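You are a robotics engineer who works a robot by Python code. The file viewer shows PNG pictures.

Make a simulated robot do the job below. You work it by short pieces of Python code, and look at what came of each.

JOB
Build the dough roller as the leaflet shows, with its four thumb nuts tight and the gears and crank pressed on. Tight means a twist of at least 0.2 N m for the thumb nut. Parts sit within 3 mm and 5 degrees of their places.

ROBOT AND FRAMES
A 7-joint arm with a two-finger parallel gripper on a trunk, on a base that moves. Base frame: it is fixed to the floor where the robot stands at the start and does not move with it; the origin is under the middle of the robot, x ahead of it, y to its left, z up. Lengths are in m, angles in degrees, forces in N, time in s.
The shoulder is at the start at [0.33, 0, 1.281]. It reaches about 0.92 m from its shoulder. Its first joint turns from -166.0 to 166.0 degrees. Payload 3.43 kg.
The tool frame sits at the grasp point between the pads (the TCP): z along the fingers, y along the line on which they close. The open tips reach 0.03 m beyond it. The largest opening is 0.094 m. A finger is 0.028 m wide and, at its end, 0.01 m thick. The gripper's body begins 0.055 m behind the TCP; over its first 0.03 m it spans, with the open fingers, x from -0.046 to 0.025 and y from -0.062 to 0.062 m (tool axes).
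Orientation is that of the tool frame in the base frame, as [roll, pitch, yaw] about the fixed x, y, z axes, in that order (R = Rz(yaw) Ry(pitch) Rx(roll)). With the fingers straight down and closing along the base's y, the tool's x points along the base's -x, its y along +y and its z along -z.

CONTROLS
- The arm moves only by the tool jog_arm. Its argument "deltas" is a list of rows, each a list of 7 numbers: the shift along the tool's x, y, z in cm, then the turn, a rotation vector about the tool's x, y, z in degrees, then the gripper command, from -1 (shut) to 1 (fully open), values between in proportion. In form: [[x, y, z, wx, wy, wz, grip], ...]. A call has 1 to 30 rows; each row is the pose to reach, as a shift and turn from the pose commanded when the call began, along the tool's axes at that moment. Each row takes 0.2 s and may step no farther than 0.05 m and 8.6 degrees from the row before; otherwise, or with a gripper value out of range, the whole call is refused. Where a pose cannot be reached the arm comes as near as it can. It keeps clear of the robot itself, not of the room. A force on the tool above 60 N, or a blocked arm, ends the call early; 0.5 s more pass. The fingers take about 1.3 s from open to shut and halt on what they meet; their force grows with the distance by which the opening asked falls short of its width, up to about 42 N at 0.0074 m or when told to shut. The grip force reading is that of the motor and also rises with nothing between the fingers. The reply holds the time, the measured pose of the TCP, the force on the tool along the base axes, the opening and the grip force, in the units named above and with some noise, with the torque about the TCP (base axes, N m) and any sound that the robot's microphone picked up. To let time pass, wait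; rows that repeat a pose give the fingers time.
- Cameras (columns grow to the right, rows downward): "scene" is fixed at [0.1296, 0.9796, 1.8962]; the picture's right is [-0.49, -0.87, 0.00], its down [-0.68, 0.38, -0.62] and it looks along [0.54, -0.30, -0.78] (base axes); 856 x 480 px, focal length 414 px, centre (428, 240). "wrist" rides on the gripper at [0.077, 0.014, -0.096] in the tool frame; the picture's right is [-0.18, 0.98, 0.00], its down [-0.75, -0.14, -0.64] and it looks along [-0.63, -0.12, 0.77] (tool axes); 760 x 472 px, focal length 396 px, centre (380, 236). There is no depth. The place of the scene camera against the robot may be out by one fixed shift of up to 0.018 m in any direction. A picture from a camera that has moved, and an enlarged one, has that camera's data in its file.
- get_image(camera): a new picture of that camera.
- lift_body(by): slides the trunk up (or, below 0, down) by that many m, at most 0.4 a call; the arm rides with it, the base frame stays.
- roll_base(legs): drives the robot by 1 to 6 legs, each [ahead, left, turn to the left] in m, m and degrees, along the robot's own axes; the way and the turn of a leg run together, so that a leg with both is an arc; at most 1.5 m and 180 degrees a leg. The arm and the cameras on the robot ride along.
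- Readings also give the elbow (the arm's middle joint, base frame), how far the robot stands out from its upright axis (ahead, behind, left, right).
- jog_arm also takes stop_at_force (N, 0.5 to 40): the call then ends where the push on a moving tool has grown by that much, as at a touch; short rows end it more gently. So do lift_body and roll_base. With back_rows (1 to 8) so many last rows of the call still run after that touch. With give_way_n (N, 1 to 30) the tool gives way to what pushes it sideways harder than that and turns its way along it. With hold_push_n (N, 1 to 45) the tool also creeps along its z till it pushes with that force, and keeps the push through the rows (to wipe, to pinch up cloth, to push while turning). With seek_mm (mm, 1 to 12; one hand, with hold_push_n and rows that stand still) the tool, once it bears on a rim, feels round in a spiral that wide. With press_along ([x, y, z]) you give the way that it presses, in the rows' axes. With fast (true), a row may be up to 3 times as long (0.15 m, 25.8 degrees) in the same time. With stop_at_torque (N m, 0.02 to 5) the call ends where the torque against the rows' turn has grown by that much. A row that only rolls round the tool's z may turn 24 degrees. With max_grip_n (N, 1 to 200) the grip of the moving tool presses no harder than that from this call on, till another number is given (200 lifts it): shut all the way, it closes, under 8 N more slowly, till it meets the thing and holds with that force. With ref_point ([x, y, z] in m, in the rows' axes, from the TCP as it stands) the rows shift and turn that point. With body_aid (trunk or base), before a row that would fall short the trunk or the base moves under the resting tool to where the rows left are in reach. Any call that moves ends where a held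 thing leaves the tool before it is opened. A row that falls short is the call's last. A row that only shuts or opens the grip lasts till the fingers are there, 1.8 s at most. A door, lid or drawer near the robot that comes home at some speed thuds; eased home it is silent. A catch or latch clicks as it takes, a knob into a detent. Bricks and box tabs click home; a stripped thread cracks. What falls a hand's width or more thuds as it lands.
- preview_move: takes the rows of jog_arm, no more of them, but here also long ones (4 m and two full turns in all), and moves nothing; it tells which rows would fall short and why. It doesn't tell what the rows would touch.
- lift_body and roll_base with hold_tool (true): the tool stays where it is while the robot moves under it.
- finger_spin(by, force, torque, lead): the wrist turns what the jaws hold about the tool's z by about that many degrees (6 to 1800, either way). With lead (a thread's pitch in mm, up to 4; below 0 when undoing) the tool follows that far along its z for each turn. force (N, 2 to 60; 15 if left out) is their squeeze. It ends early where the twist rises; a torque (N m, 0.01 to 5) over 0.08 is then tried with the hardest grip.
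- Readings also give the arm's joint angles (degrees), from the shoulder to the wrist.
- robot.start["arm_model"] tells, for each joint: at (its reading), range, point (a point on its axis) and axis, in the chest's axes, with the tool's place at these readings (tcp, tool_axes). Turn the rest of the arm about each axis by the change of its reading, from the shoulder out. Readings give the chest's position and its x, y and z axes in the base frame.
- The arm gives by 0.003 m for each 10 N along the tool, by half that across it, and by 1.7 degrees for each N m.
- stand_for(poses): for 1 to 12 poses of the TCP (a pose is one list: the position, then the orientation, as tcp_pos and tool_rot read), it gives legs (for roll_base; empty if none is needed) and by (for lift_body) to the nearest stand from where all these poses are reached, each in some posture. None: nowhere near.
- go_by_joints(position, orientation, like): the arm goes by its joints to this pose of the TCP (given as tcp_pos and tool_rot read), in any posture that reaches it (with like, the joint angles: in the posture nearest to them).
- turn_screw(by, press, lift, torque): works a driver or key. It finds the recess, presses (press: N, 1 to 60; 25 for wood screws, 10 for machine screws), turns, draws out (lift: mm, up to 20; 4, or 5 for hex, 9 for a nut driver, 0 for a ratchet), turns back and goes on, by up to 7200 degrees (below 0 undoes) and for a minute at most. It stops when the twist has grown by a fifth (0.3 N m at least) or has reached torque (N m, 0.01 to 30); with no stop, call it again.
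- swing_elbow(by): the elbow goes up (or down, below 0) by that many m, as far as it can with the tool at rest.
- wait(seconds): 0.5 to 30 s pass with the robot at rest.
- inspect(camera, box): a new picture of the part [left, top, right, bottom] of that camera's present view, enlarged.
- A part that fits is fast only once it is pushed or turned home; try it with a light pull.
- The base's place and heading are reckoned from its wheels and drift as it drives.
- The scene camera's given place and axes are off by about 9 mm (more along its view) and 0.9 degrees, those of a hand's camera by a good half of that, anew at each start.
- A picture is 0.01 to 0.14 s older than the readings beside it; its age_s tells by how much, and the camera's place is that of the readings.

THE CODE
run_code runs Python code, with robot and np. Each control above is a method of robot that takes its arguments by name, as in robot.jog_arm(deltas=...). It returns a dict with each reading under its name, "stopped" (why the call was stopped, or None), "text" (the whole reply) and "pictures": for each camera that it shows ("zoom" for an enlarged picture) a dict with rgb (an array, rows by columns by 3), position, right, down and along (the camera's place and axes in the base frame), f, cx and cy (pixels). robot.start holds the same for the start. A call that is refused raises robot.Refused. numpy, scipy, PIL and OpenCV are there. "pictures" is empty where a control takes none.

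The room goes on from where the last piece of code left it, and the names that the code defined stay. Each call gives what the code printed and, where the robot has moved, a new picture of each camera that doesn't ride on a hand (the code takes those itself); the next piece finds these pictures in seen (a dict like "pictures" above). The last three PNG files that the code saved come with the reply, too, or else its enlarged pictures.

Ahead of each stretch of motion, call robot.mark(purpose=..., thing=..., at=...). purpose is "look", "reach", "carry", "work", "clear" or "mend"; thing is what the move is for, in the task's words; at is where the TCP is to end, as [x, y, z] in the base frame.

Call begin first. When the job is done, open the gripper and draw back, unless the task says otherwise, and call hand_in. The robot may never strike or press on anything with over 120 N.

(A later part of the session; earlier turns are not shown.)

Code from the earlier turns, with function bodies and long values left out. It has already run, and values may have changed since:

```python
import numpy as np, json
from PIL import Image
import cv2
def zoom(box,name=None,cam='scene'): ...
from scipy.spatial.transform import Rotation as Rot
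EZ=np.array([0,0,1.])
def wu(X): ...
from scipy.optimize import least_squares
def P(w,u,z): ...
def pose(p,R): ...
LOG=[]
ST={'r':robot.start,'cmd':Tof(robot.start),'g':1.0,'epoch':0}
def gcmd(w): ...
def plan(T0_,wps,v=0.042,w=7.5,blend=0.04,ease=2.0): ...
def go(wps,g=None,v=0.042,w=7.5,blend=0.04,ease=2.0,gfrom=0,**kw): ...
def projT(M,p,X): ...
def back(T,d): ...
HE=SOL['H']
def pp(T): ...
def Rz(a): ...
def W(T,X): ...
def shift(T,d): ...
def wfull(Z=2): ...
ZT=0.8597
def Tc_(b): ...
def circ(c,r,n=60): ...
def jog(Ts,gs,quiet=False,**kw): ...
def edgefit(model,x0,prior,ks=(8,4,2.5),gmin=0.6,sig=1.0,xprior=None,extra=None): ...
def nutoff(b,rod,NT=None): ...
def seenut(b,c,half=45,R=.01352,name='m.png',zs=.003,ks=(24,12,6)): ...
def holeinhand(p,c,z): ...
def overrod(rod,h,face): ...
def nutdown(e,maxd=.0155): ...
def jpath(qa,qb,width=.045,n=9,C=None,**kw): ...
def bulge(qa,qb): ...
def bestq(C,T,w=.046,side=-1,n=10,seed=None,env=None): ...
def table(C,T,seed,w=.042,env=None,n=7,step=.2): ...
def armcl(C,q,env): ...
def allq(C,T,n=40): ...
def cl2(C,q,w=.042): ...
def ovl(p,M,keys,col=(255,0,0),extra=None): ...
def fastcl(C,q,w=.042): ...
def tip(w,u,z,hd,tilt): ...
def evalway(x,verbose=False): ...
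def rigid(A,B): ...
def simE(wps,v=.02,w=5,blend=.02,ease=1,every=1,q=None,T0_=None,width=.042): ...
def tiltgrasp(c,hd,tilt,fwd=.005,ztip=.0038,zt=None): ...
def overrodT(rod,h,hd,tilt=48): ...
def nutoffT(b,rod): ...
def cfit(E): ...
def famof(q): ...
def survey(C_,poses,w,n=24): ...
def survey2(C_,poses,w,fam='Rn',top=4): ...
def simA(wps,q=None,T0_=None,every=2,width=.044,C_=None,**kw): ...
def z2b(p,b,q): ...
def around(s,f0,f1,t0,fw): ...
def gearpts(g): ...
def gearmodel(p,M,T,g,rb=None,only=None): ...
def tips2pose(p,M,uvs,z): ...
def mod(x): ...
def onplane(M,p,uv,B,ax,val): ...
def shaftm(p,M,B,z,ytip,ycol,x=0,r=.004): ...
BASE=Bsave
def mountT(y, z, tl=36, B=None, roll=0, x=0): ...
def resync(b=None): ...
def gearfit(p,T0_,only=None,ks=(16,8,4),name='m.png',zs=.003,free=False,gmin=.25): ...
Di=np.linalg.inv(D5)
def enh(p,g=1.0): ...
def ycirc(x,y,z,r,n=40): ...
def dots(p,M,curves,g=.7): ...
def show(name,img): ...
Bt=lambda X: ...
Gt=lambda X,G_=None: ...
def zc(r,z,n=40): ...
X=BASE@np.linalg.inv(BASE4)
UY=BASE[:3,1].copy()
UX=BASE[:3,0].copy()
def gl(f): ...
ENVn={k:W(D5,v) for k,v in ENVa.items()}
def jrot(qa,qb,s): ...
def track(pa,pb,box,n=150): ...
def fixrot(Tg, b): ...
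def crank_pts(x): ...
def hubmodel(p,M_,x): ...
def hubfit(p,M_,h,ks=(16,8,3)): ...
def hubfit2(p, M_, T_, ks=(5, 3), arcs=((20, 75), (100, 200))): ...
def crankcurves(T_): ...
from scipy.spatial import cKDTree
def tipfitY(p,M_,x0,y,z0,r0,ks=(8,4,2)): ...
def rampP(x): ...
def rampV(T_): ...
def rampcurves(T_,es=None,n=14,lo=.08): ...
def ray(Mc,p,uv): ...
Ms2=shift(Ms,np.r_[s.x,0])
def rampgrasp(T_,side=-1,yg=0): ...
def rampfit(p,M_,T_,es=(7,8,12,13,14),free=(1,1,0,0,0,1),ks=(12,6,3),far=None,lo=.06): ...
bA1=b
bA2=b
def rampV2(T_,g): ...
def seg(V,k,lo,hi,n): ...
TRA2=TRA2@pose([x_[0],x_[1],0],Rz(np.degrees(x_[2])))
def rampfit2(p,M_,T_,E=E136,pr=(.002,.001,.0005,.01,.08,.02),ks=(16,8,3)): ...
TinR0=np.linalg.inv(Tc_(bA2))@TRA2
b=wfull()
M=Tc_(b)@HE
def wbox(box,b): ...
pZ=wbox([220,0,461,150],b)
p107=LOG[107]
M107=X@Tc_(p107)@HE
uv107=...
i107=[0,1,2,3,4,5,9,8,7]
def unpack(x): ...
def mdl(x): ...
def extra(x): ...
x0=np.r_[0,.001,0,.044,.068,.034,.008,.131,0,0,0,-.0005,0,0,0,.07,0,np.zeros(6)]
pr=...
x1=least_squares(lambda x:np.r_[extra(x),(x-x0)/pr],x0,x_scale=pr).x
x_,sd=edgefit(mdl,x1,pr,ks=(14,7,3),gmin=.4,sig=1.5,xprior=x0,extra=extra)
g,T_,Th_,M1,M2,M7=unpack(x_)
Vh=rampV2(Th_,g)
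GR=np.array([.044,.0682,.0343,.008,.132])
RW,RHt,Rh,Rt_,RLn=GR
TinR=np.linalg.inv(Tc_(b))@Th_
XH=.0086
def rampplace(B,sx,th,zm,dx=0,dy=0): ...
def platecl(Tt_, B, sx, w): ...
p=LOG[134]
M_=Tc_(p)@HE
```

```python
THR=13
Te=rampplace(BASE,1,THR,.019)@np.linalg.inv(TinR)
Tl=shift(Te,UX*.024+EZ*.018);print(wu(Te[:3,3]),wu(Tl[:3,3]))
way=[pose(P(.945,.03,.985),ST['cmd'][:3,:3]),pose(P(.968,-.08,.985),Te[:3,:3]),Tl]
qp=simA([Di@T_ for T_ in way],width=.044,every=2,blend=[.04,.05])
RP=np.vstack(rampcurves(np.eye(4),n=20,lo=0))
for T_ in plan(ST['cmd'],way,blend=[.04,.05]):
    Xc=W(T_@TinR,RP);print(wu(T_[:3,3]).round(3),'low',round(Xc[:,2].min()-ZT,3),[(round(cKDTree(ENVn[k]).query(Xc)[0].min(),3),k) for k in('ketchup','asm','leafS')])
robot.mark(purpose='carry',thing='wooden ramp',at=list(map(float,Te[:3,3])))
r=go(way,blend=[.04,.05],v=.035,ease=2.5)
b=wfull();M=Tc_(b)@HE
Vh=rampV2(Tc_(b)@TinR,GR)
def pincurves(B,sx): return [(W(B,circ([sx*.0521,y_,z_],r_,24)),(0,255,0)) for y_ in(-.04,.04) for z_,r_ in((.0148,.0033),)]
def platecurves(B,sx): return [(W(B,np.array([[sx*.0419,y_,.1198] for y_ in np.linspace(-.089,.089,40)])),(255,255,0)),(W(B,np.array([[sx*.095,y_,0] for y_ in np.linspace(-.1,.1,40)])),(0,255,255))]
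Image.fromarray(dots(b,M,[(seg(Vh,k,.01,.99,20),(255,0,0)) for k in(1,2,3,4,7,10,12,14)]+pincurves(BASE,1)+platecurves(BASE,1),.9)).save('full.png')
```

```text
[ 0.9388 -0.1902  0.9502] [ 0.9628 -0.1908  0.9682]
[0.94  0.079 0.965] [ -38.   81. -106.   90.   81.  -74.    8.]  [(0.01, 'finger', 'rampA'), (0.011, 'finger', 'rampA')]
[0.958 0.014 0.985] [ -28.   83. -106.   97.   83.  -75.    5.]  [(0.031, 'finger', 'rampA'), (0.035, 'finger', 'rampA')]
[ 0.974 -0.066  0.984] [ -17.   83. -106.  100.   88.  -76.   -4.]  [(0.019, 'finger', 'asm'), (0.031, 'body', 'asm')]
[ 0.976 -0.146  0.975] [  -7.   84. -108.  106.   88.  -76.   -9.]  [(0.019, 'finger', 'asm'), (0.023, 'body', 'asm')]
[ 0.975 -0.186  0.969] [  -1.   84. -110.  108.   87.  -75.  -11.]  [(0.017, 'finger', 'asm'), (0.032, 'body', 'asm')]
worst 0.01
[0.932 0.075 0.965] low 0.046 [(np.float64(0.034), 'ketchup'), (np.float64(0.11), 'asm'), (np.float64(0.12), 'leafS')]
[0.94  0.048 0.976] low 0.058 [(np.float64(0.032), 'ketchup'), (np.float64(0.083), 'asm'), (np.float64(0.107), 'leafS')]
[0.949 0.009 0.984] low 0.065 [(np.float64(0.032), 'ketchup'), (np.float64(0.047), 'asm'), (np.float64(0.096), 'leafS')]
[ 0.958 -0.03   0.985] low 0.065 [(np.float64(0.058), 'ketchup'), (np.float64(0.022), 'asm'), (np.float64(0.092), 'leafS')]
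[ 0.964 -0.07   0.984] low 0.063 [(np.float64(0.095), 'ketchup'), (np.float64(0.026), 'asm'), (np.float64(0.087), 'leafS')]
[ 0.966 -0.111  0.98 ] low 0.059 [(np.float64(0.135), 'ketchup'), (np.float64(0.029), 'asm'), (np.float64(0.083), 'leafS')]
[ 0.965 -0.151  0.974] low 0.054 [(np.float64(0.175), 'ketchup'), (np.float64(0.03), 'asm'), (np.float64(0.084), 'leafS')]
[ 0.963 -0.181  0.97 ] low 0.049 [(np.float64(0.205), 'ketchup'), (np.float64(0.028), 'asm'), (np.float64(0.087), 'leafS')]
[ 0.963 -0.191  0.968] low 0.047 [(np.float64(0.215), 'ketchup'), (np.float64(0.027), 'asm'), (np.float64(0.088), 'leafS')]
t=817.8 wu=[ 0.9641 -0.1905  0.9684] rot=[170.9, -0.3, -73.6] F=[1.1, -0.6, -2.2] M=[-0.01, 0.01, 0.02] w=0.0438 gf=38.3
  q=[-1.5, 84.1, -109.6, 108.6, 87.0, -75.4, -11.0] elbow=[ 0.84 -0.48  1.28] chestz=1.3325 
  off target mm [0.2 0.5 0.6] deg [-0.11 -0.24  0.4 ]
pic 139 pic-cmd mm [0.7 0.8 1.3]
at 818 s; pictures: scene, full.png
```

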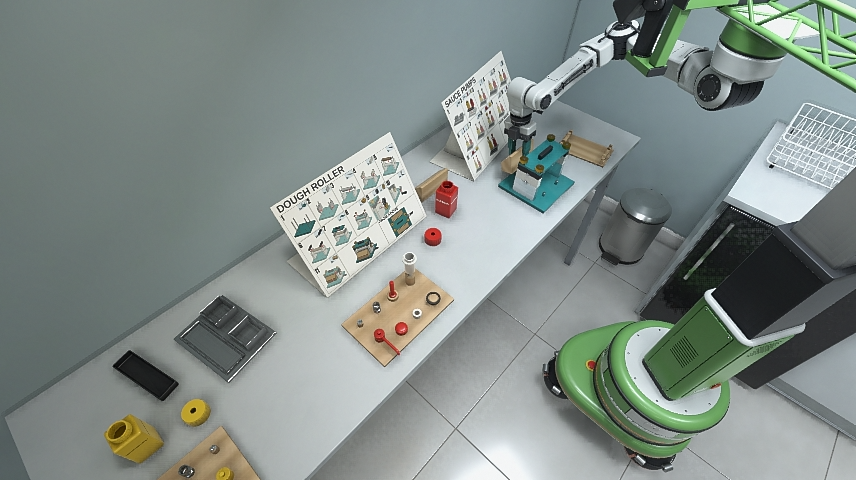

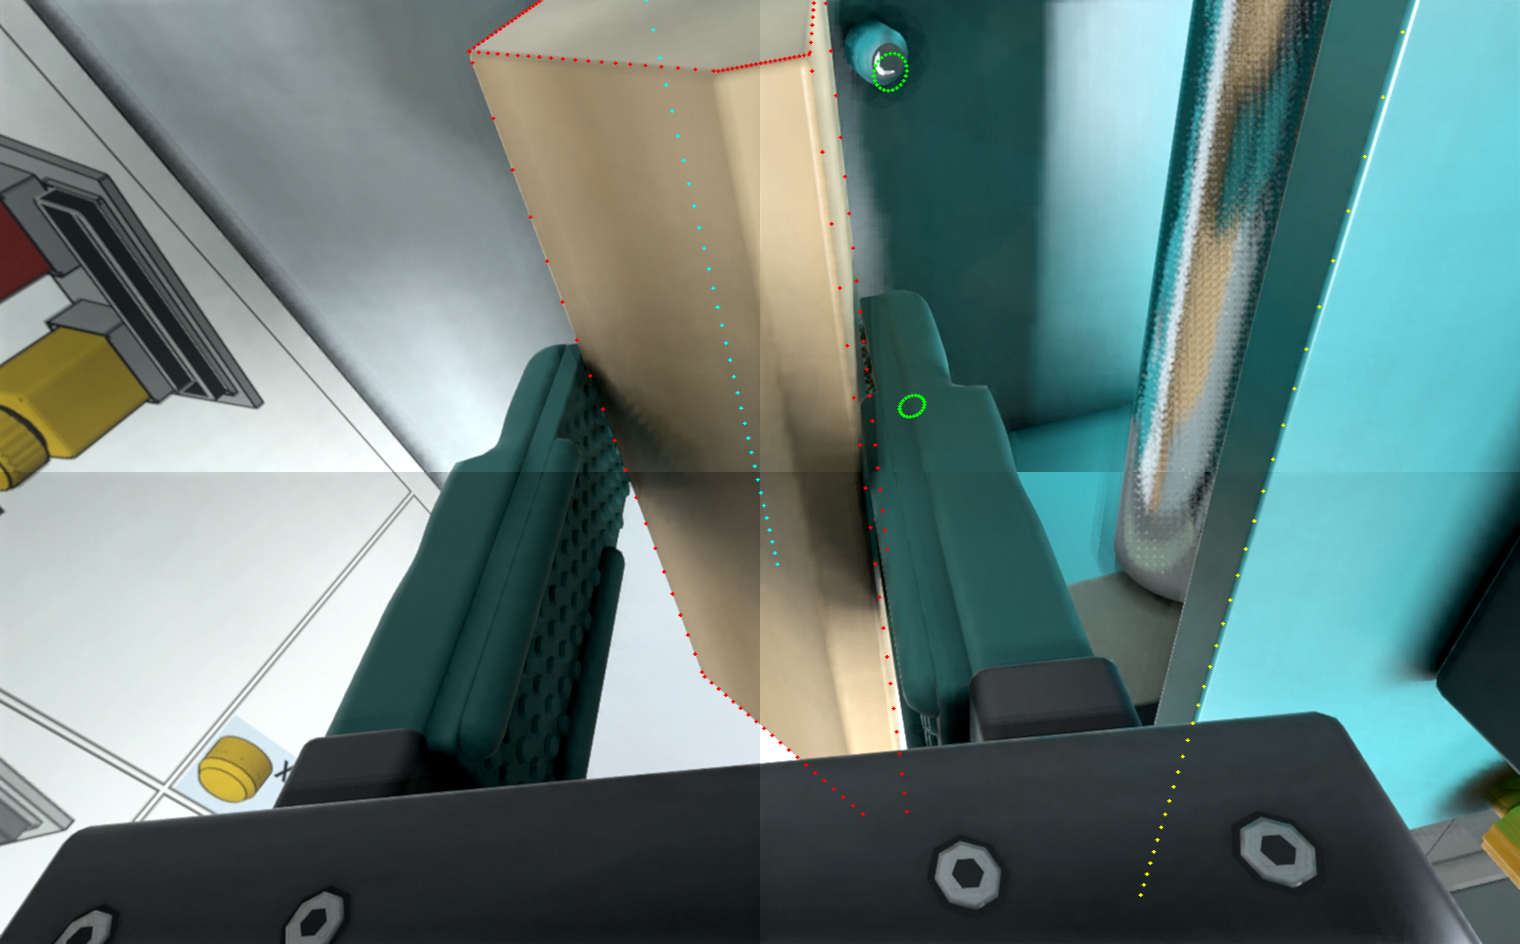

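```python
pP=wbox([400,5,490,61],b)
def pinfit(p,M_,B,sx,y0,d0=(0,0),ks=(10,5,3)):
    x,sd=edgefit(lambda x:[(p,M_,W(B,circ([sx*.0521+x[0],y0+x[1],.0148],x[2],40)))],np.r_[d0,.003],[.002,.002,.0003],ks=ks,gmin=.25,sig=1.5);print('pin',x*1000);return x
def plateedge(p,M_,B,sx,ylo,yhi):
    x,sd=edgefit(lambda x:[(p,M_,W(B,np.array([[sx*.0419+x[0]+x[1]*y_,y_,.1126] for y_ in np.linspace(ylo,yhi,50)])))],np.zeros(2),[.002,.02],ks=(14,6,3),gmin=.25,sig=1.5);print('plate edge dx',x[0]*1000,'yaw',-np.degrees(x[1]));return x
e_=plateedge(b,M,BASE,1,-.062,.03)
Image.fromarray(np.hstack([enh(pP,.8),dots(pP,M,[(W(BASE,circ([.0521,-.04,z_],r_,40)),(0,255,0)) for z_,r_ in((.0148,.0033),(.0115,.005),(0,.005))],.8)])).save('ul.png')
```

```text
edgefit n 49 median |res| 0.18 >2px 0
plate edge dx 0.3446807835278992 yaw 0.18284240837936477
at 818 s; pictures: ul.png
```

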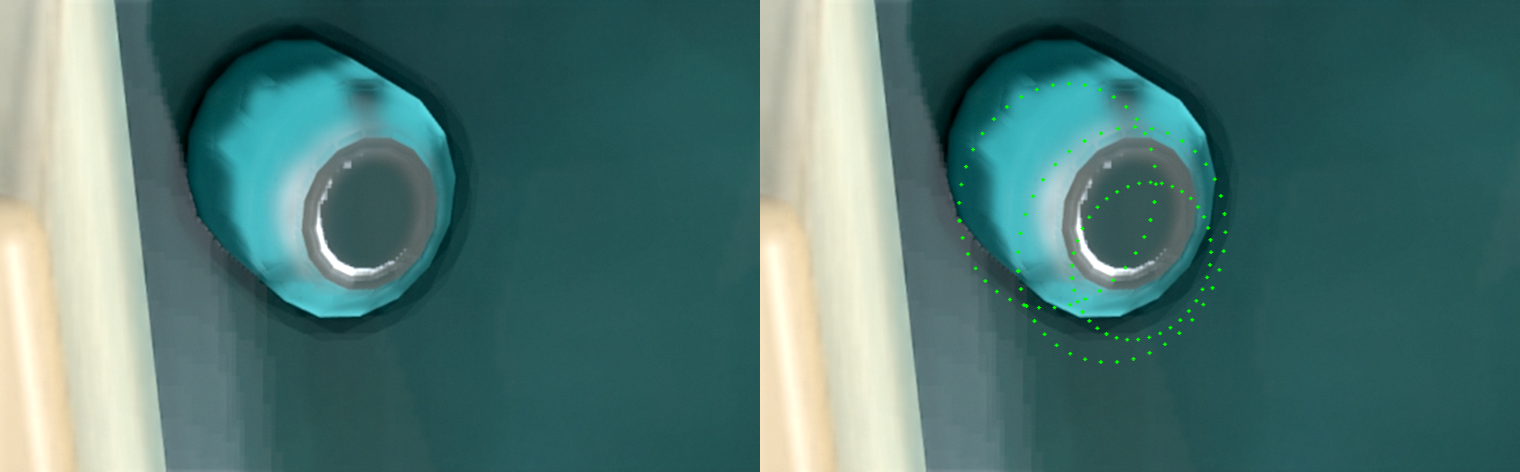

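```python
s_=onplane(M,pP,(370,213),BASE,2,.0148);print(s_*1000)
Bn=BASE@pose([s_[0],s_[1],0],Rz(.12))@pose([-.0521,.04,0],np.eye(3));print((np.linalg.inv(BASE)@Bn)[:3,3]*1000)
def cmdfor(Tdes,b):
    # command whose measured rotation comes out as wanted
    return pose(Tdes[:3,3],Tdes[:3,:3]@b['T'][:3,:3].T@b['cmd'][:3,:3])
Te=cmdfor(rampplace(Bn,1,THR,.0185)@np.linalg.inv(TinR),b)
r=go([shift(Te,UX*.004+EZ*.003),Te],v=.012,blend=.004,ease=2,stop_at_force=4)
b=wfull();M=Tc_(b)@HE
Vh=rampV2(Tc_(b)@TinR,GR)
e_=plateedge(b,M,Bn,1,-.062,.0)
Hm=lambda T_:W(np.linalg.inv(Bn)@T_@TinR,np.array([[XH,-.04,0],[XH,.04,0]]))*1000
print(Hm(Tc_(b)),Hm(b['reply']),platecl(Tc_(b),Bn,1,.0438))
Image.fromarray(dots(b,M,[(seg(Vh,k,.01,.99,20),(255,0,0)) for k in(1,2,3,4,7,10,12,14)]+platecurves(Bn,1),.9)).save('full.png')
```

```text
[ 52.4628 -42.1364  14.8   ]
[ 0.2791 -2.2456  0.    ]
t=819.6 wu=[ 0.9394 -0.1912  0.9494] rot=[170.7, 0.0, -74.1] F=[-0.5, 0.6, -1.5] M=[0.05, -0.08, 0.0] w=0.0438 gf=37.9
  q=[-0.3, 83.3, -112.2, 112.3, 84.5, -73.3, -7.6] elbow=[ 0.84 -0.49  1.27] chestz=1.3291 
  off target mm [-0.7  1.3  0.1] deg [ 0.06 -0.14  0.13]
pic 140 pic-cmd mm [1.5 0.8 0.4]
edgefit n 45 median |res| 0.16 >2px 0
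plate edge dx -0.9924352686896949 yaw 0.014327996197625559
[[ 51.7718 -39.7115  18.4614]
 [ 52.3403  40.2924  18.6406]] [[ 51.2824 -38.4924  18.5065]
 [ 51.5953  41.5076  18.6765]] [ 3.7  8.7 13.1]
at 820 s; pictures: scene, full.png
```

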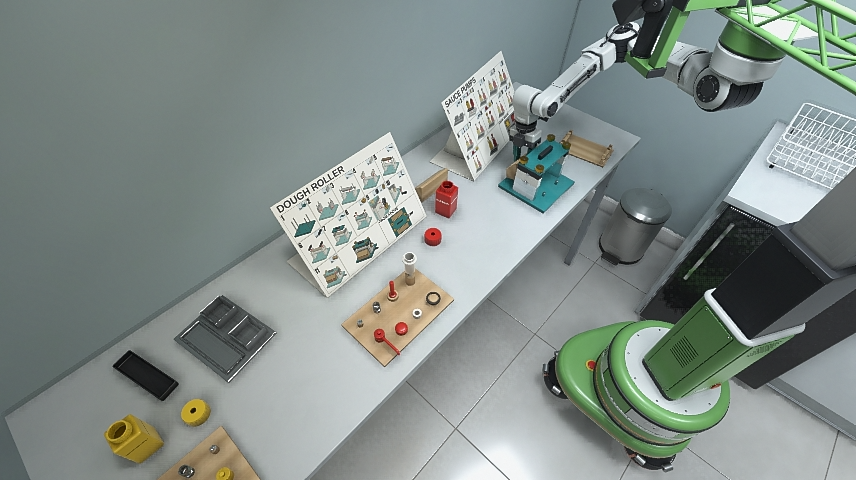

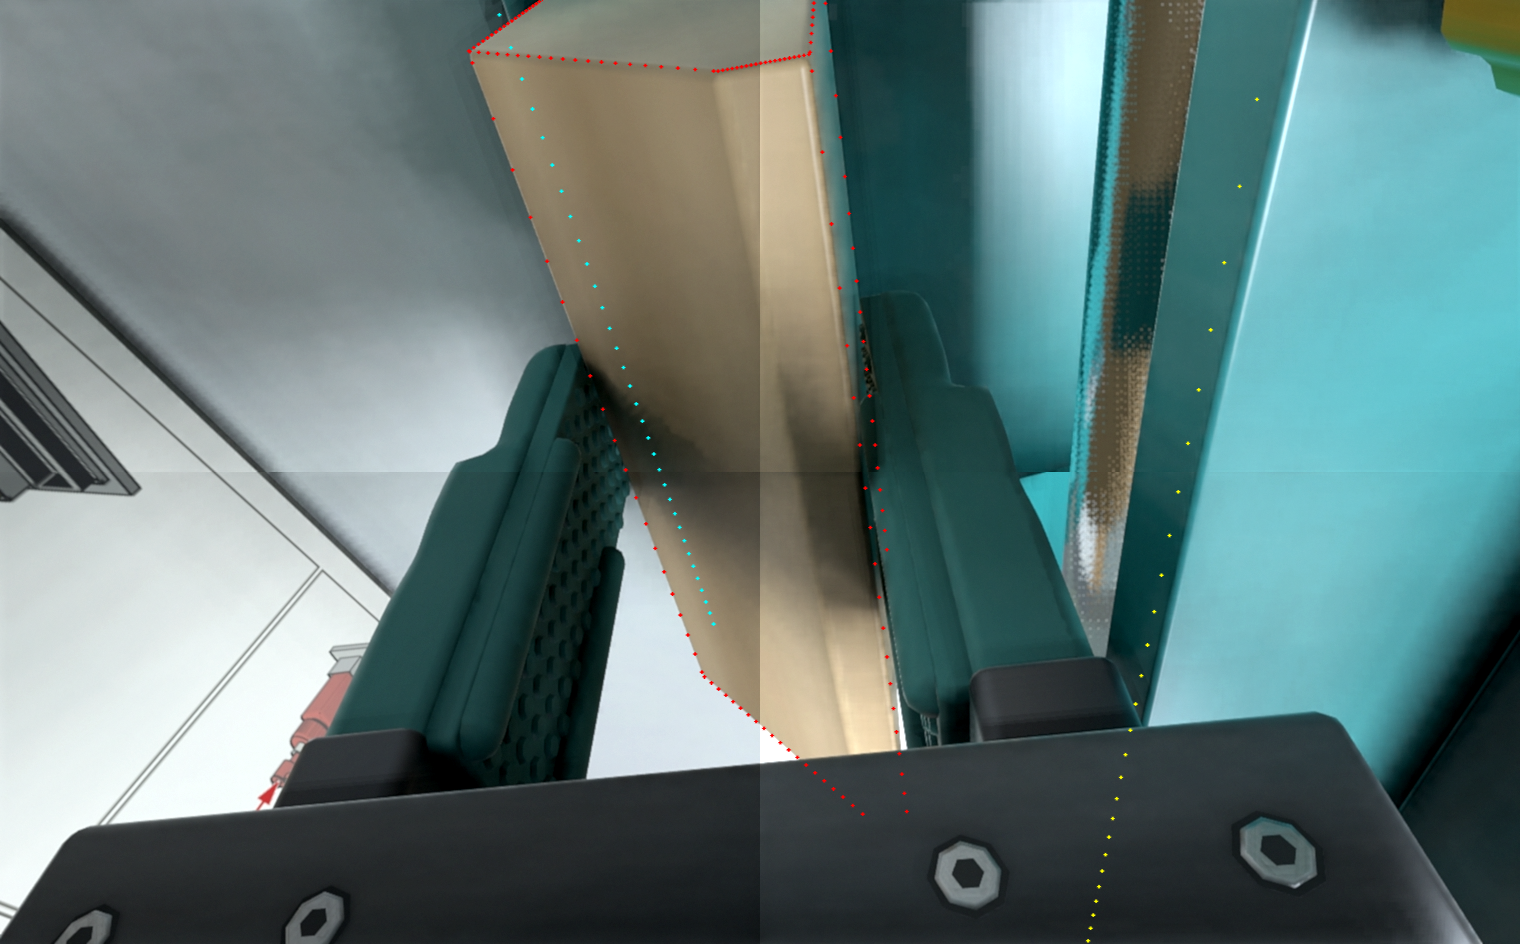

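```python
for p,B_ in((LOG[139],Bn),(LOG[140],Bn)):
    M_=Tc_(p)@HE;print('cam',W(np.linalg.inv(Bn),M_[:3,3])*1000,'measured',W(np.linalg.inv(Bn),(p['T']@HE)[:3,3])*1000)
    g=cv2.cvtColor(p['rgb'],cv2.COLOR_RGB2GRAY).astype(float)
    for row in(60,250,440,640):
        pr_=cv2.GaussianBlur(g,(0,0),1.)[row];x0_=1090 if p is LOG[140] else 1140
        d=np.gradient(pr_);hi=int(np.argmax(d[1140:1450]))+1140
        lo_=hi-25-int(np.argmax(np.abs(d[hi-110:hi-25])[::-1]))-1
        print('  row',row,hi,lo_,(onplane(M_,p,(hi,row),Bn,2,.1198)*1000).round(1),(onplane(M_,p,(lo_,row),Bn,2,.1126)*1000).round(1))
p=LOG[140];Image.fromarray(dots(p,M,[(W(Bn,np.array([[.0409,y_,.1126] for y_ in np.linspace(-.07,.03,40)])),(255,0,0))],.9)[:760,900:]).save('ul.png')
```

```text
cam [ 95.8    -79.8059 177.8899] measured [ 96.5085 -79.0147 179.2055]
  row 60 1397 1316 [ 41.2 -57.5 119.8] [ 42.  -56.3 112.6]
  row 250 1339 1257 [ 41.2 -42.1 119.8] [ 43.3 -39.6 112.6]
  row 440 1147 1037 [ 56.3 -25.3 119.8] [ 64.5 -22.4 112.6]
  row 640 1221 1174 [ 41.1  12.7 119.8] [ 42.   21.3 112.6]
cam [ 71.6146 -82.1621 159.0958] measured [ 73.0508 -81.3328 159.5322]
  row 60 1299 1194 [ 40.  -67.6 119.8] [ 40.9 -66.4 112.6]
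  row 250 1255 1166 [ 40.1 -57.3 119.8] [ 40.9 -54.5 112.6]
  row 440 1211 1138 [ 40.2 -43.1 119.8] [ 40.9 -37.9 112.6]
  row 640 1167 1108 [ 40.1 -20.5 119.8] [ 40.9 -11.8 112.6]
at 820 s; pictures: ul.png
```

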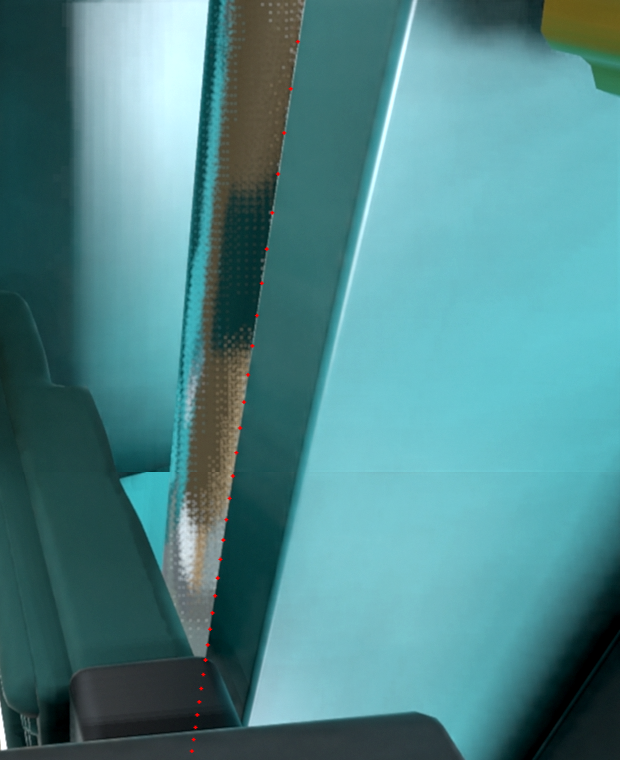

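```python
T1=shift(ST['cmd'],-UX*.0009-UY*.0005-EZ*.001);T2=shift(T1,-EZ*.0095)
r=go([T1,T2],v=.0025,blend=.0005,ease=1,stop_at_force=4)
b=wfull();M=Tc_(b)@HE
Vh=rampV2(Tc_(b)@TinR,GR)
e_=plateedge(b,M,Bn,1,-.066,-.02)
print(Hm(Tc_(b)),Hm(b['reply']),platecl(Tc_(b),Bn,1,.0438))
Image.fromarray(dots(b,M,[(seg(Vh,k,.01,.99,20),(255,0,0)) for k in(1,2,3,4,7,10,12,14)]+platecurves(Bn,1),.9)).save('full.png')
```

```text
t=821.3 wu=[ 0.9391 -0.1921  0.9432] rot=[170.7, 0.1, -74.1] F=[0.7, 2.3, -1.9] M=[0.04, -0.08, -0.01] w=0.0438 gf=38.1
  q=[-0.1, 82.6, -112.7, 112.1, 83.7, -73.1, -7.7] elbow=[ 0.84 -0.48  1.27] chestz=1.3291 ["stopped in row 6: the force on the tool changed by as much as was asked; the commanded pose now lies on the row's line, as far along as the tool got"]
  off target mm [-0.   0.9  4.4] deg [ 0.16 -0.11  0.13]
pic 141 pic-cmd mm [-0.   0.3  0.7]
edgefit n 49 median |res| 0.16 >2px 0
plate edge dx -0.6052832942259259 yaw 0.27878759376499407
[[ 51.0038 -40.2587  12.2908]
 [ 51.2002  39.744   12.5615]] [[ 51.0304 -39.2641  12.2473]
 [ 51.3432  40.7354  12.557 ]] [3.8 3.8 6.9]
at 821 s; pictures: scene, full.png
```

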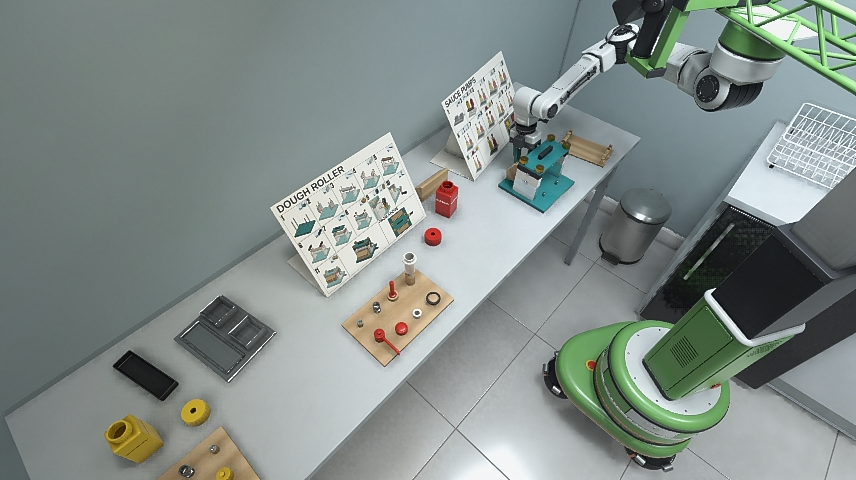

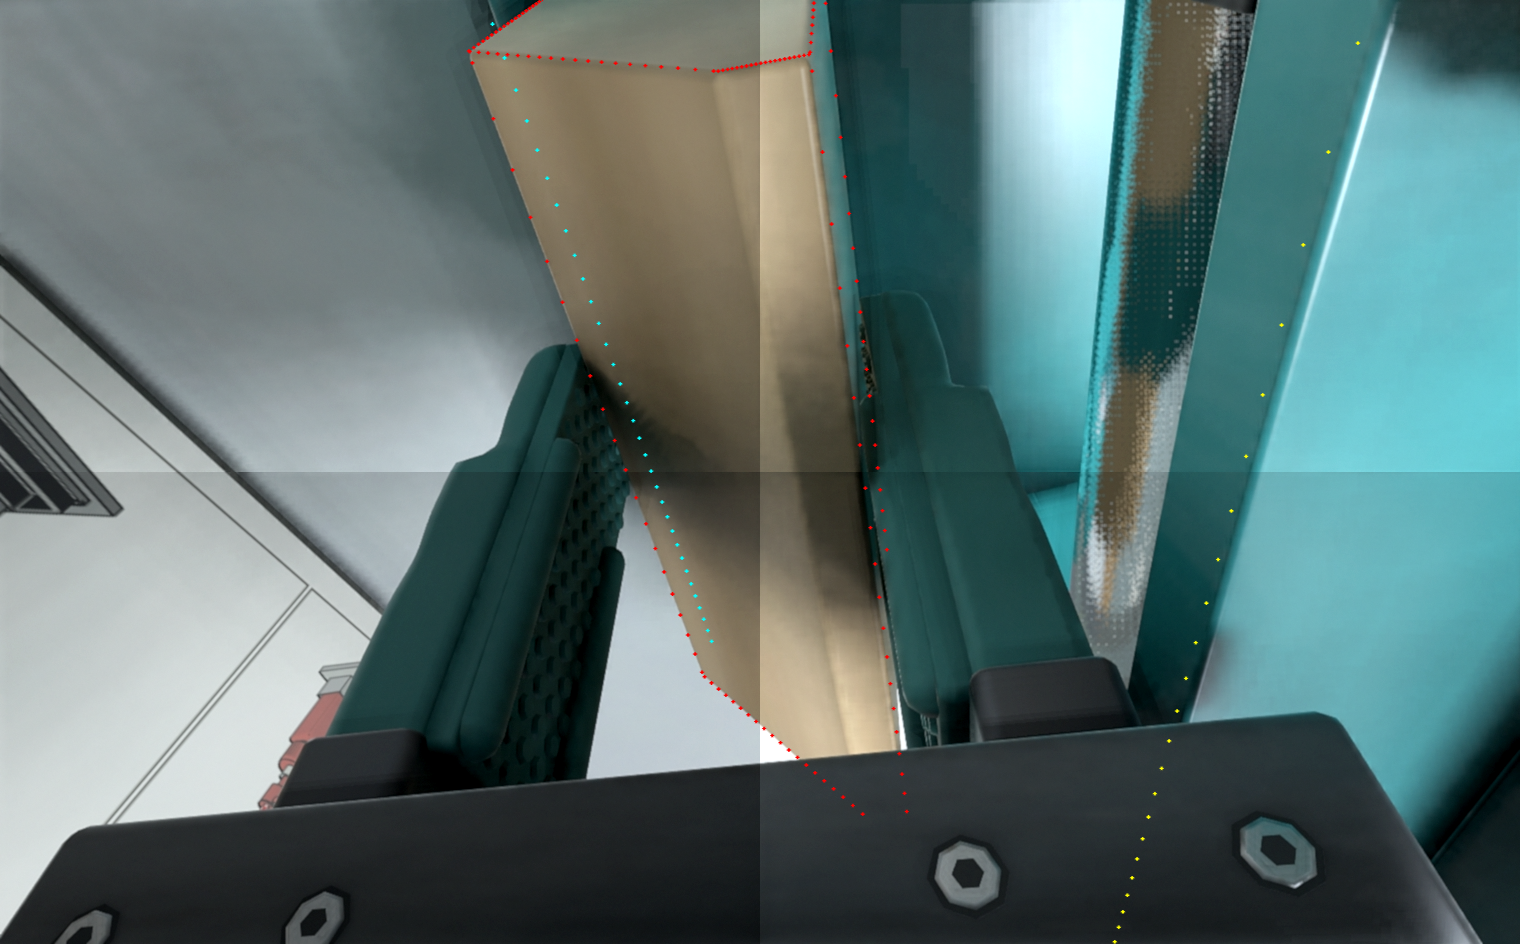

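```python
T1=shift(ST['cmd'],UX*.0005+UY*.0008-EZ*.0007);T2=shift(T1,-EZ*.0042)
r=go([T1,T2],v=.0018,blend=.0004,ease=1,stop_at_force=4)
F_=np.array(r['contact_force']);print(F_@UX,F_@UY)
b=wfull();M=Tc_(b)@HE
Vh=rampV2(Tc_(b)@TinR,GR)
e_=plateedge(b,M,Bn,1,-.068,-.03)
print(Hm(Tc_(b)),Hm(b['reply']),platecl(Tc_(b),Bn,1,.0438),platecl(Tc_(b),Bn,1,.0485))
Image.fromarray(dots(b,M,[(seg(Vh,k,.01,.99,20),(255,0,0)) for k in(1,2,3,4,7,10,12,14)]+platecurves(Bn,1),.9)).save('full.png')
```

```text
t=822.7 wu=[ 0.9396 -0.1903  0.9422] rot=[170.7, 0.1, -74.2] F=[0.1, 0.7, -2.5] M=[0.03, -0.03, -0.01] w=0.0438 gf=38.1
  q=[-0.3, 82.3, -112.8, 111.7, 83.6, -73.1, -7.8] elbow=[ 0.84 -0.48  1.27] chestz=1.3291 ["stopped in row 4: the force on the tool changed by as much as was asked; the commanded pose now lies on the row's line, as far along as the tool got"]
  off target mm [-0.1  1.9  3.9] deg [ 0.16 -0.11  0.03]
0.2911390839258008 0.644389659919249
pic 142 pic-cmd mm [ 0.6  1.9 -0.4]
edgefit n 49 median |res| 0.68 >2px 3
plate edge dx -1.5754545376333247 yaw 1.5256043646712087
[[ 51.3916 -39.3958  11.3433]
 [ 51.857   40.607   11.5903]] [[ 51.381  -37.4644  11.2473]
 [ 51.8335  42.5344  11.557 ]] [4.4 4.1 6. ] [2.1 1.9 6. ]
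at 823 s; pictures: scene, full.png
```

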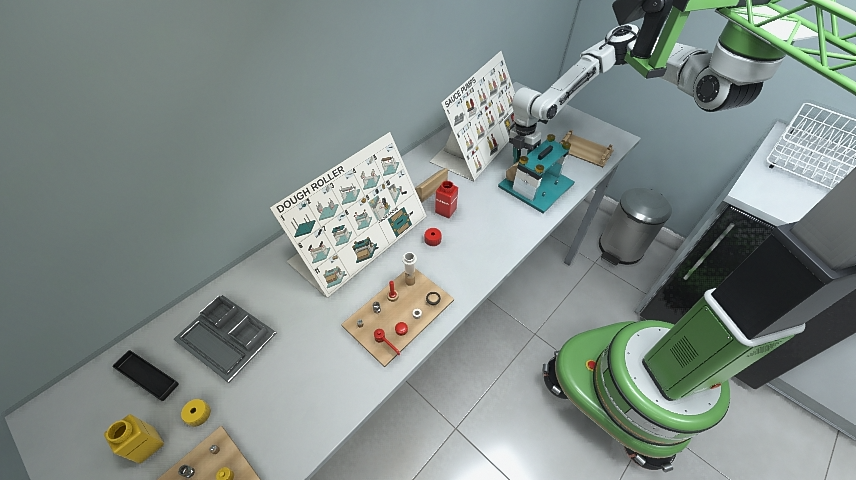

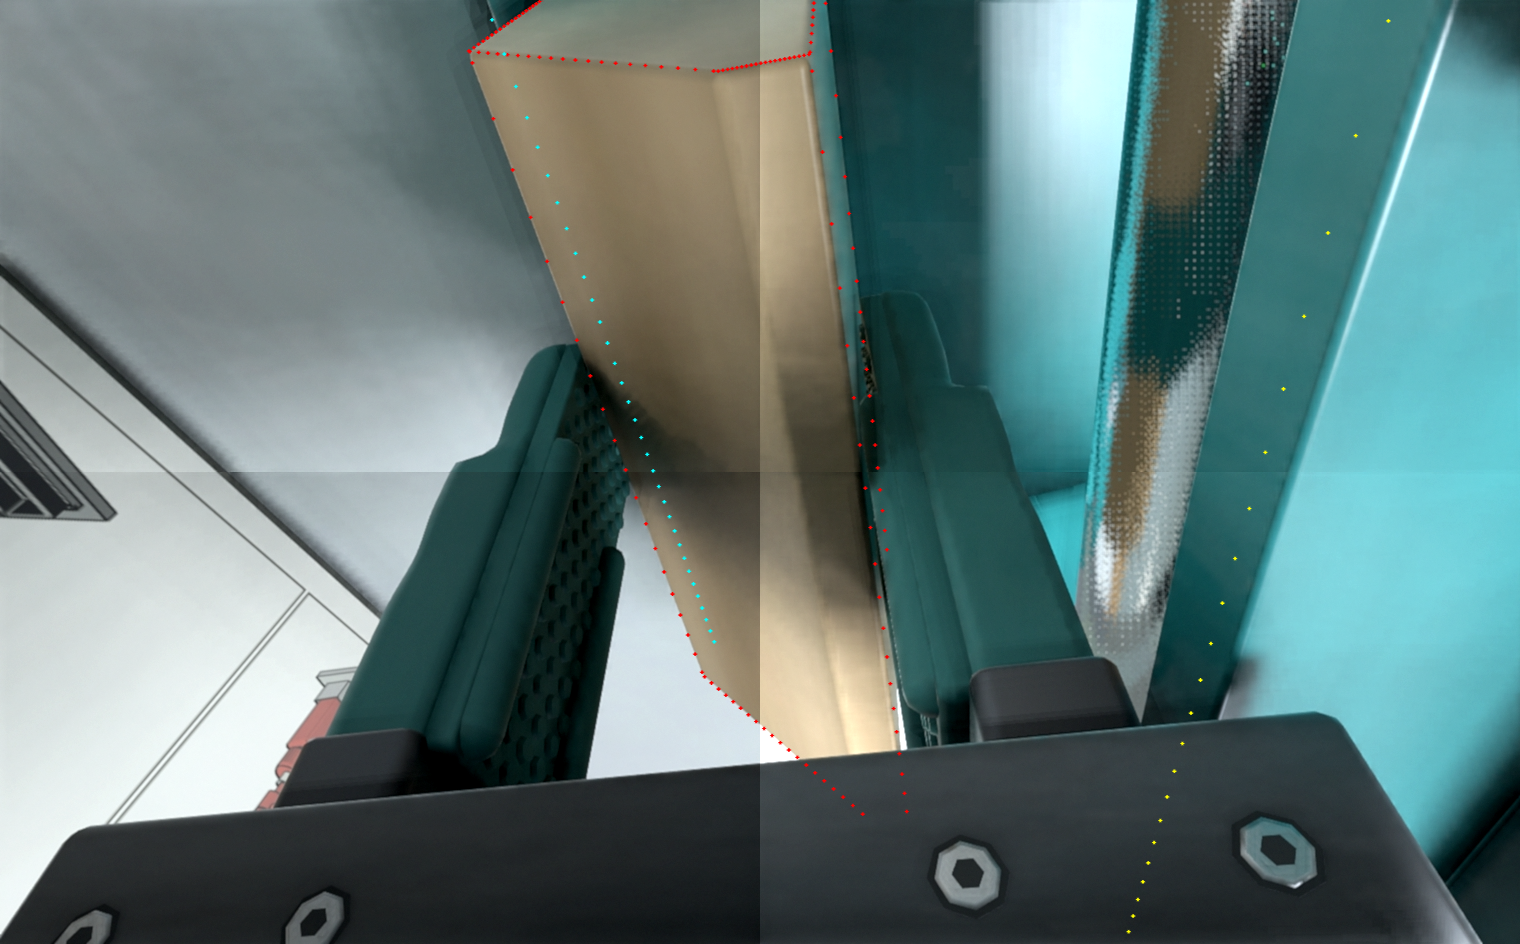

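```python
def platetool(p,sx,B,rows=(60,150,520,640)):
    # fit the base's shift (x,z) from the plate's lower edge and upper edge in picture p
    M_=Tc_(p)@HE;g=cv2.GaussianBlur(cv2.cvtColor(p['rgb'],cv2.COLOR_RGB2GRAY).astype(float),(0,0),1.)
    def mdl(x): return [(p,M_,W(B,np.array([[sx*xx+x[0],y_,zz+x[1]] for y_ in np.linspace(-.066,-.015,40)*sx]))) for xx,zz in((.042,.1126),(.0412,.1198))]
    return mdl
for i in(139,140,141,142):
    p=LOG[i];M_=Tc_(p)@HE;g=cv2.GaussianBlur(cv2.cvtColor(p['rgb'],cv2.COLOR_RGB2GRAY).astype(float),(0,0),1.)
    out=[]
    for row in(60,120,640):
        d=np.gradient(g[row]);hi=int(np.argmax(d[1140:1480]))+1140
        a0=hi-int((30 if i==139 else 45)*(1 if row<300 else .6));lo_=a0-int(np.argmax(np.abs(d[a0-120:a0])[::-1]*np.linspace(1,.6,120)))-1
        out.append((hi,lo_,(onplane(M_,p,(hi,row),Bn,2,.1198)[0]*1000).round(1),(onplane(M_,p,(lo_,row),Bn,2,.1126)[0]*1000).round(1)))
    print(i,(W(np.linalg.inv(Bn),M_[:3,3])*1000).round(1),out)
pS=zoom([490,110,560,190]);Image.fromarray(cv2.resize(pS['rgb'],None,fx=1.7,fy=1.7,interpolation=cv2.INTER_CUBIC)).save('ul.png')
```

```text
139 [ 95.8 -79.8 177.9] [(1397, 1316, np.float64(41.2), np.float64(42.0)), (1379, 1301, np.float64(41.2), np.float64(42.0)), (1221, 1174, np.float64(41.1), np.float64(42.0))]
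140 [ 71.6 -82.2 159.1] [(1299, 1194, np.float64(40.0), np.float64(40.9)), (1285, 1185, np.float64(40.0), np.float64(40.9)), (1167, 1108, np.float64(40.1), np.float64(40.9))]
141 [ 71.1 -82.8 152.9] [(1378, 1246, np.float64(40.7), np.float64(41.6)), (1361, 1234, np.float64(40.7), np.float64(41.6)), (1212, 1137, np.float64(40.5), np.float64(41.4))]
142 [ 71.4 -81.9 151.9] [(1433, 1268, np.float64(39.2), np.float64(41.4)), (1413, 1271, np.float64(39.3), np.float64(40.5)), (1243, 1159, np.float64(39.3), np.float64(40.4))]
at 823 s; pictures: ul.png
```

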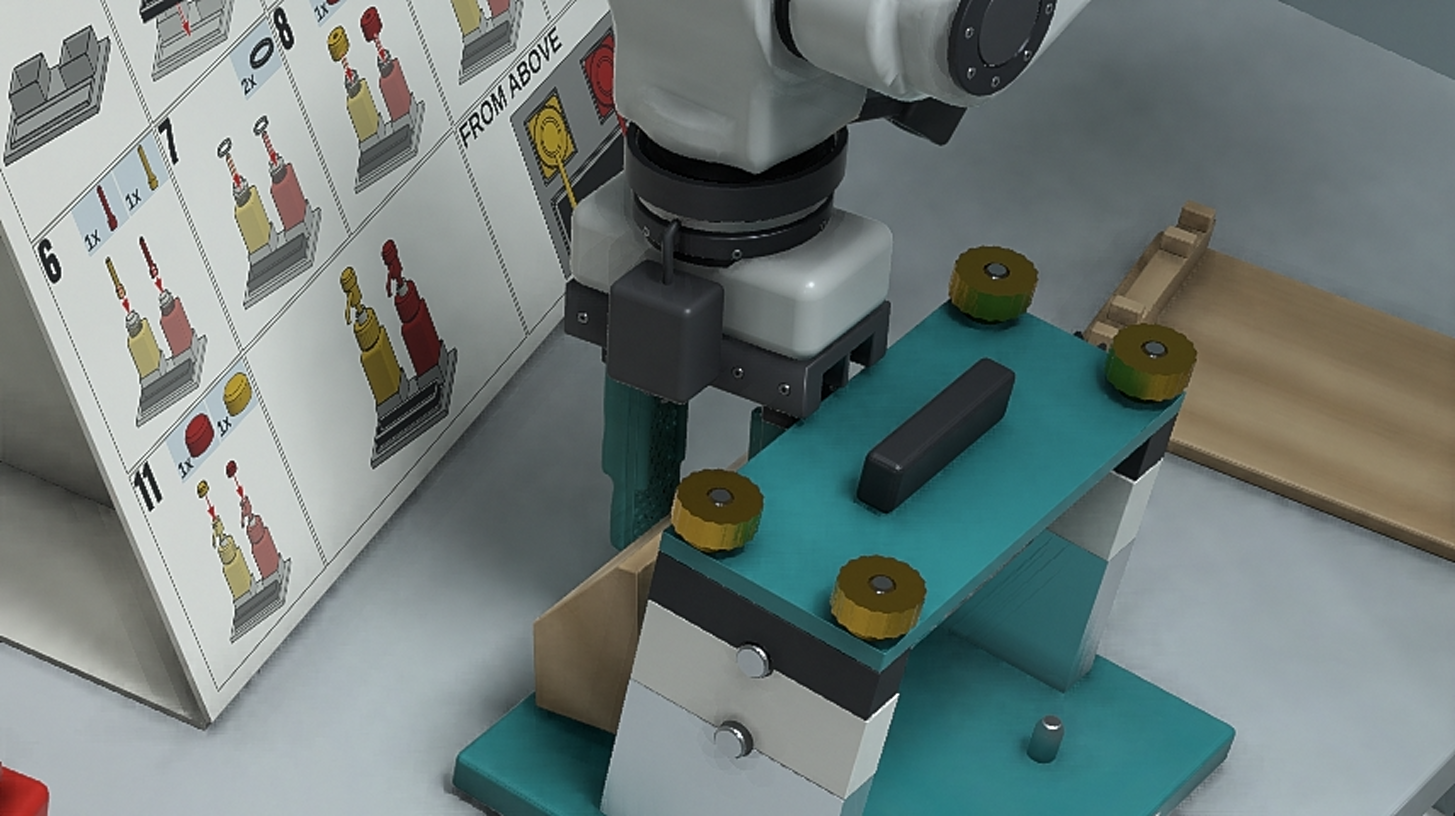

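```python
Tq=ST['cmd'].copy();Ta=back(Tq,.049)
robot.mark(purpose='work',thing='wooden ramp',at=list(map(float,Ta[:3,3])))
g_=gcmd(.0488)
Ts=plan(Tq,[shift(back(Tq,.01),UX*.0008),shift(Ta,UX*.002)],v=.016,blend=.005)
r=jog([Tq,Tq,Tq,Tq]+Ts,[g_]*(4+len(Ts)))
b=wfull();M=Tc_(b)@HE
pS=zoom([492,140,542,185])
T_=rampplace(Bn,1,13,.0095)
Image.fromarray(np.hstack([dots(b,M,[(c_,(255,0,0)) for c_ in rampcurves(T_,(7,8,12,13,14))],.9)[:800,300:1300],cv2.resize(pS['rgb'][:,100:700],(1000,800),interpolation=cv2.INTER_CUBIC)])).save('full.png')
```

```text
t=826.2 wu=[ 0.9493 -0.1905  0.9911] rot=[170.5, 0.2, -74.1] F=[0.4, 0.0, 0.3] M=[-0.01, 0.02, 0.01] w=0.0491 gf=0.1
  q=[0.3, 85.8, -107.5, 113.3, 88.7, -76.8, -8.3] elbow=[ 0.84 -0.49  1.29] chestz=1.3291 
  off target mm [-0.5  1.9  0.6] deg [0.2  0.11 0.13]
pic 143 pic-cmd mm [-0.   2.  -0.3]
at 826 s; pictures: scene, full.png
```

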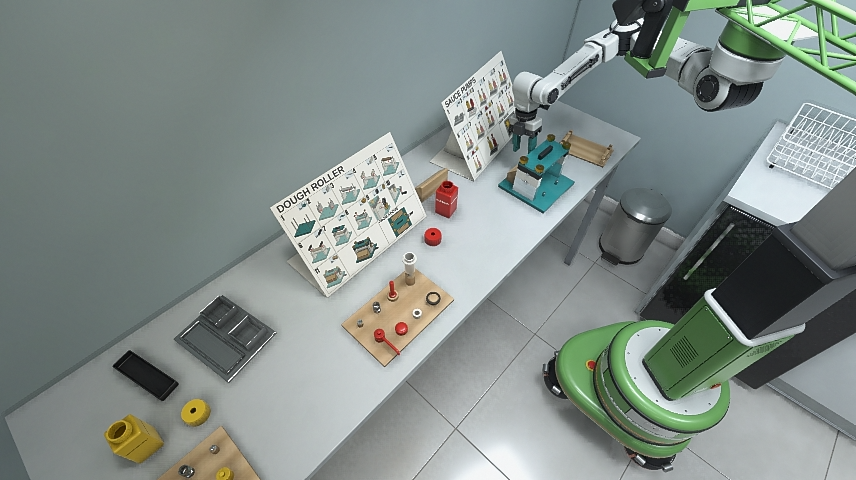

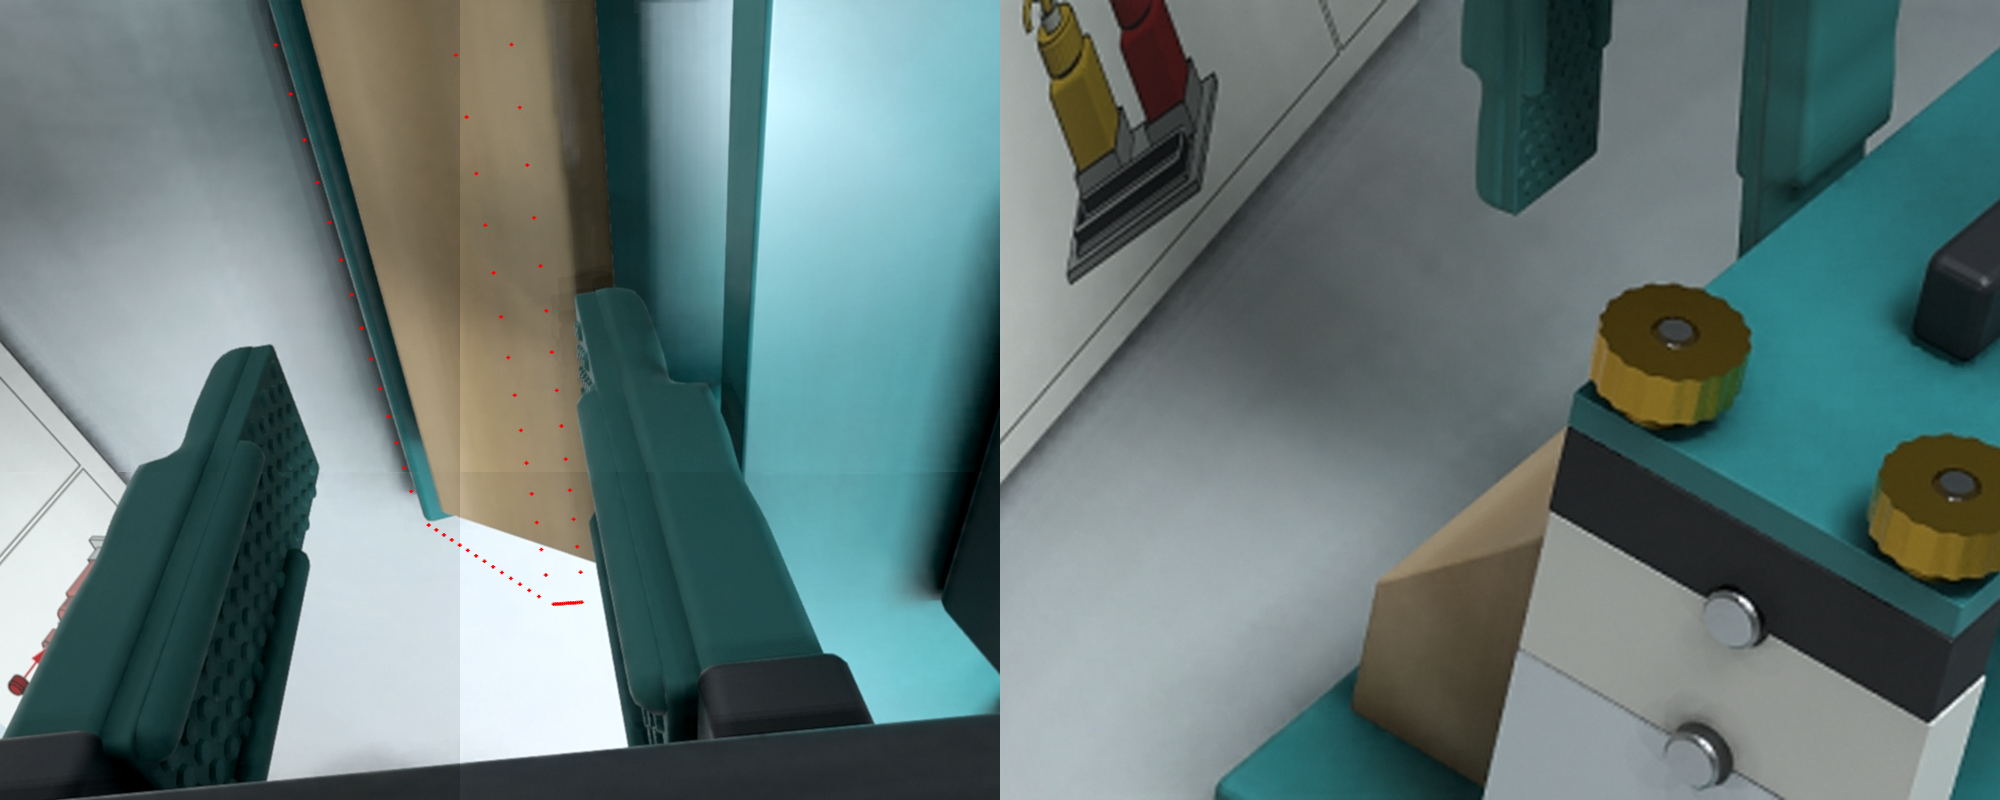

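```python
T_=rampplace(Bn,1,0,0)
Ef=[(7,.1,.7,12),(12,.3,.97,30),(14,.15,.4,15)]
Tf,cv=rampfit2(b,M,T_,Ef,pr=(.002,.002,.004,.005,.1,.01));print((np.linalg.inv(Bn)@Tf).round(4))
edge=[(W(Bn,np.array([[.095,y_,0] for y_ in np.linspace(-.1,.1,40)])),(0,255,255))]
pS=zoom([492,150,542,195]);Ms3=Ms2
im2=dots(pS,Ms3,[(c_,(255,0,0)) for c_ in rampcurves(T_,(5,6,7))]+[(W(Bn,np.array([[.095,y_,0] for y_ in np.linspace(-.1,.1,40)])),(0,255,255)),(W(Bn,np.array([[x_,.1,0] for x_ in np.linspace(-.095,.095,40)])),(0,255,255))],.9)
Image.fromarray(np.hstack([dots(b,M,[(c_,(255,0,0)) for c_ in rampcurves(T_,(7,8,12,13,14))]+edge,.9)[:800,300:1300],cv2.resize(im2[:,100:700],(1000,800),interpolation=cv2.INTER_CUBIC)])).save('full.png')
```

```text
edgefit n 57 median |res| 0.02 >2px 0
ramp moved [ 0.32  0.07 -0.42] [ 0.01 -0.14  0.04] sd [0.07 1.16 1.17] [0.27 0.72 0.13]
[[ 1.     -0.0006 -0.0024  0.0439]
 [ 0.0006  1.     -0.0002  0.0001]
 [ 0.0024  0.0002  1.     -0.0005]
 [ 0.      0.      0.      1.    ]]
at 826 s; pictures: full.png
```

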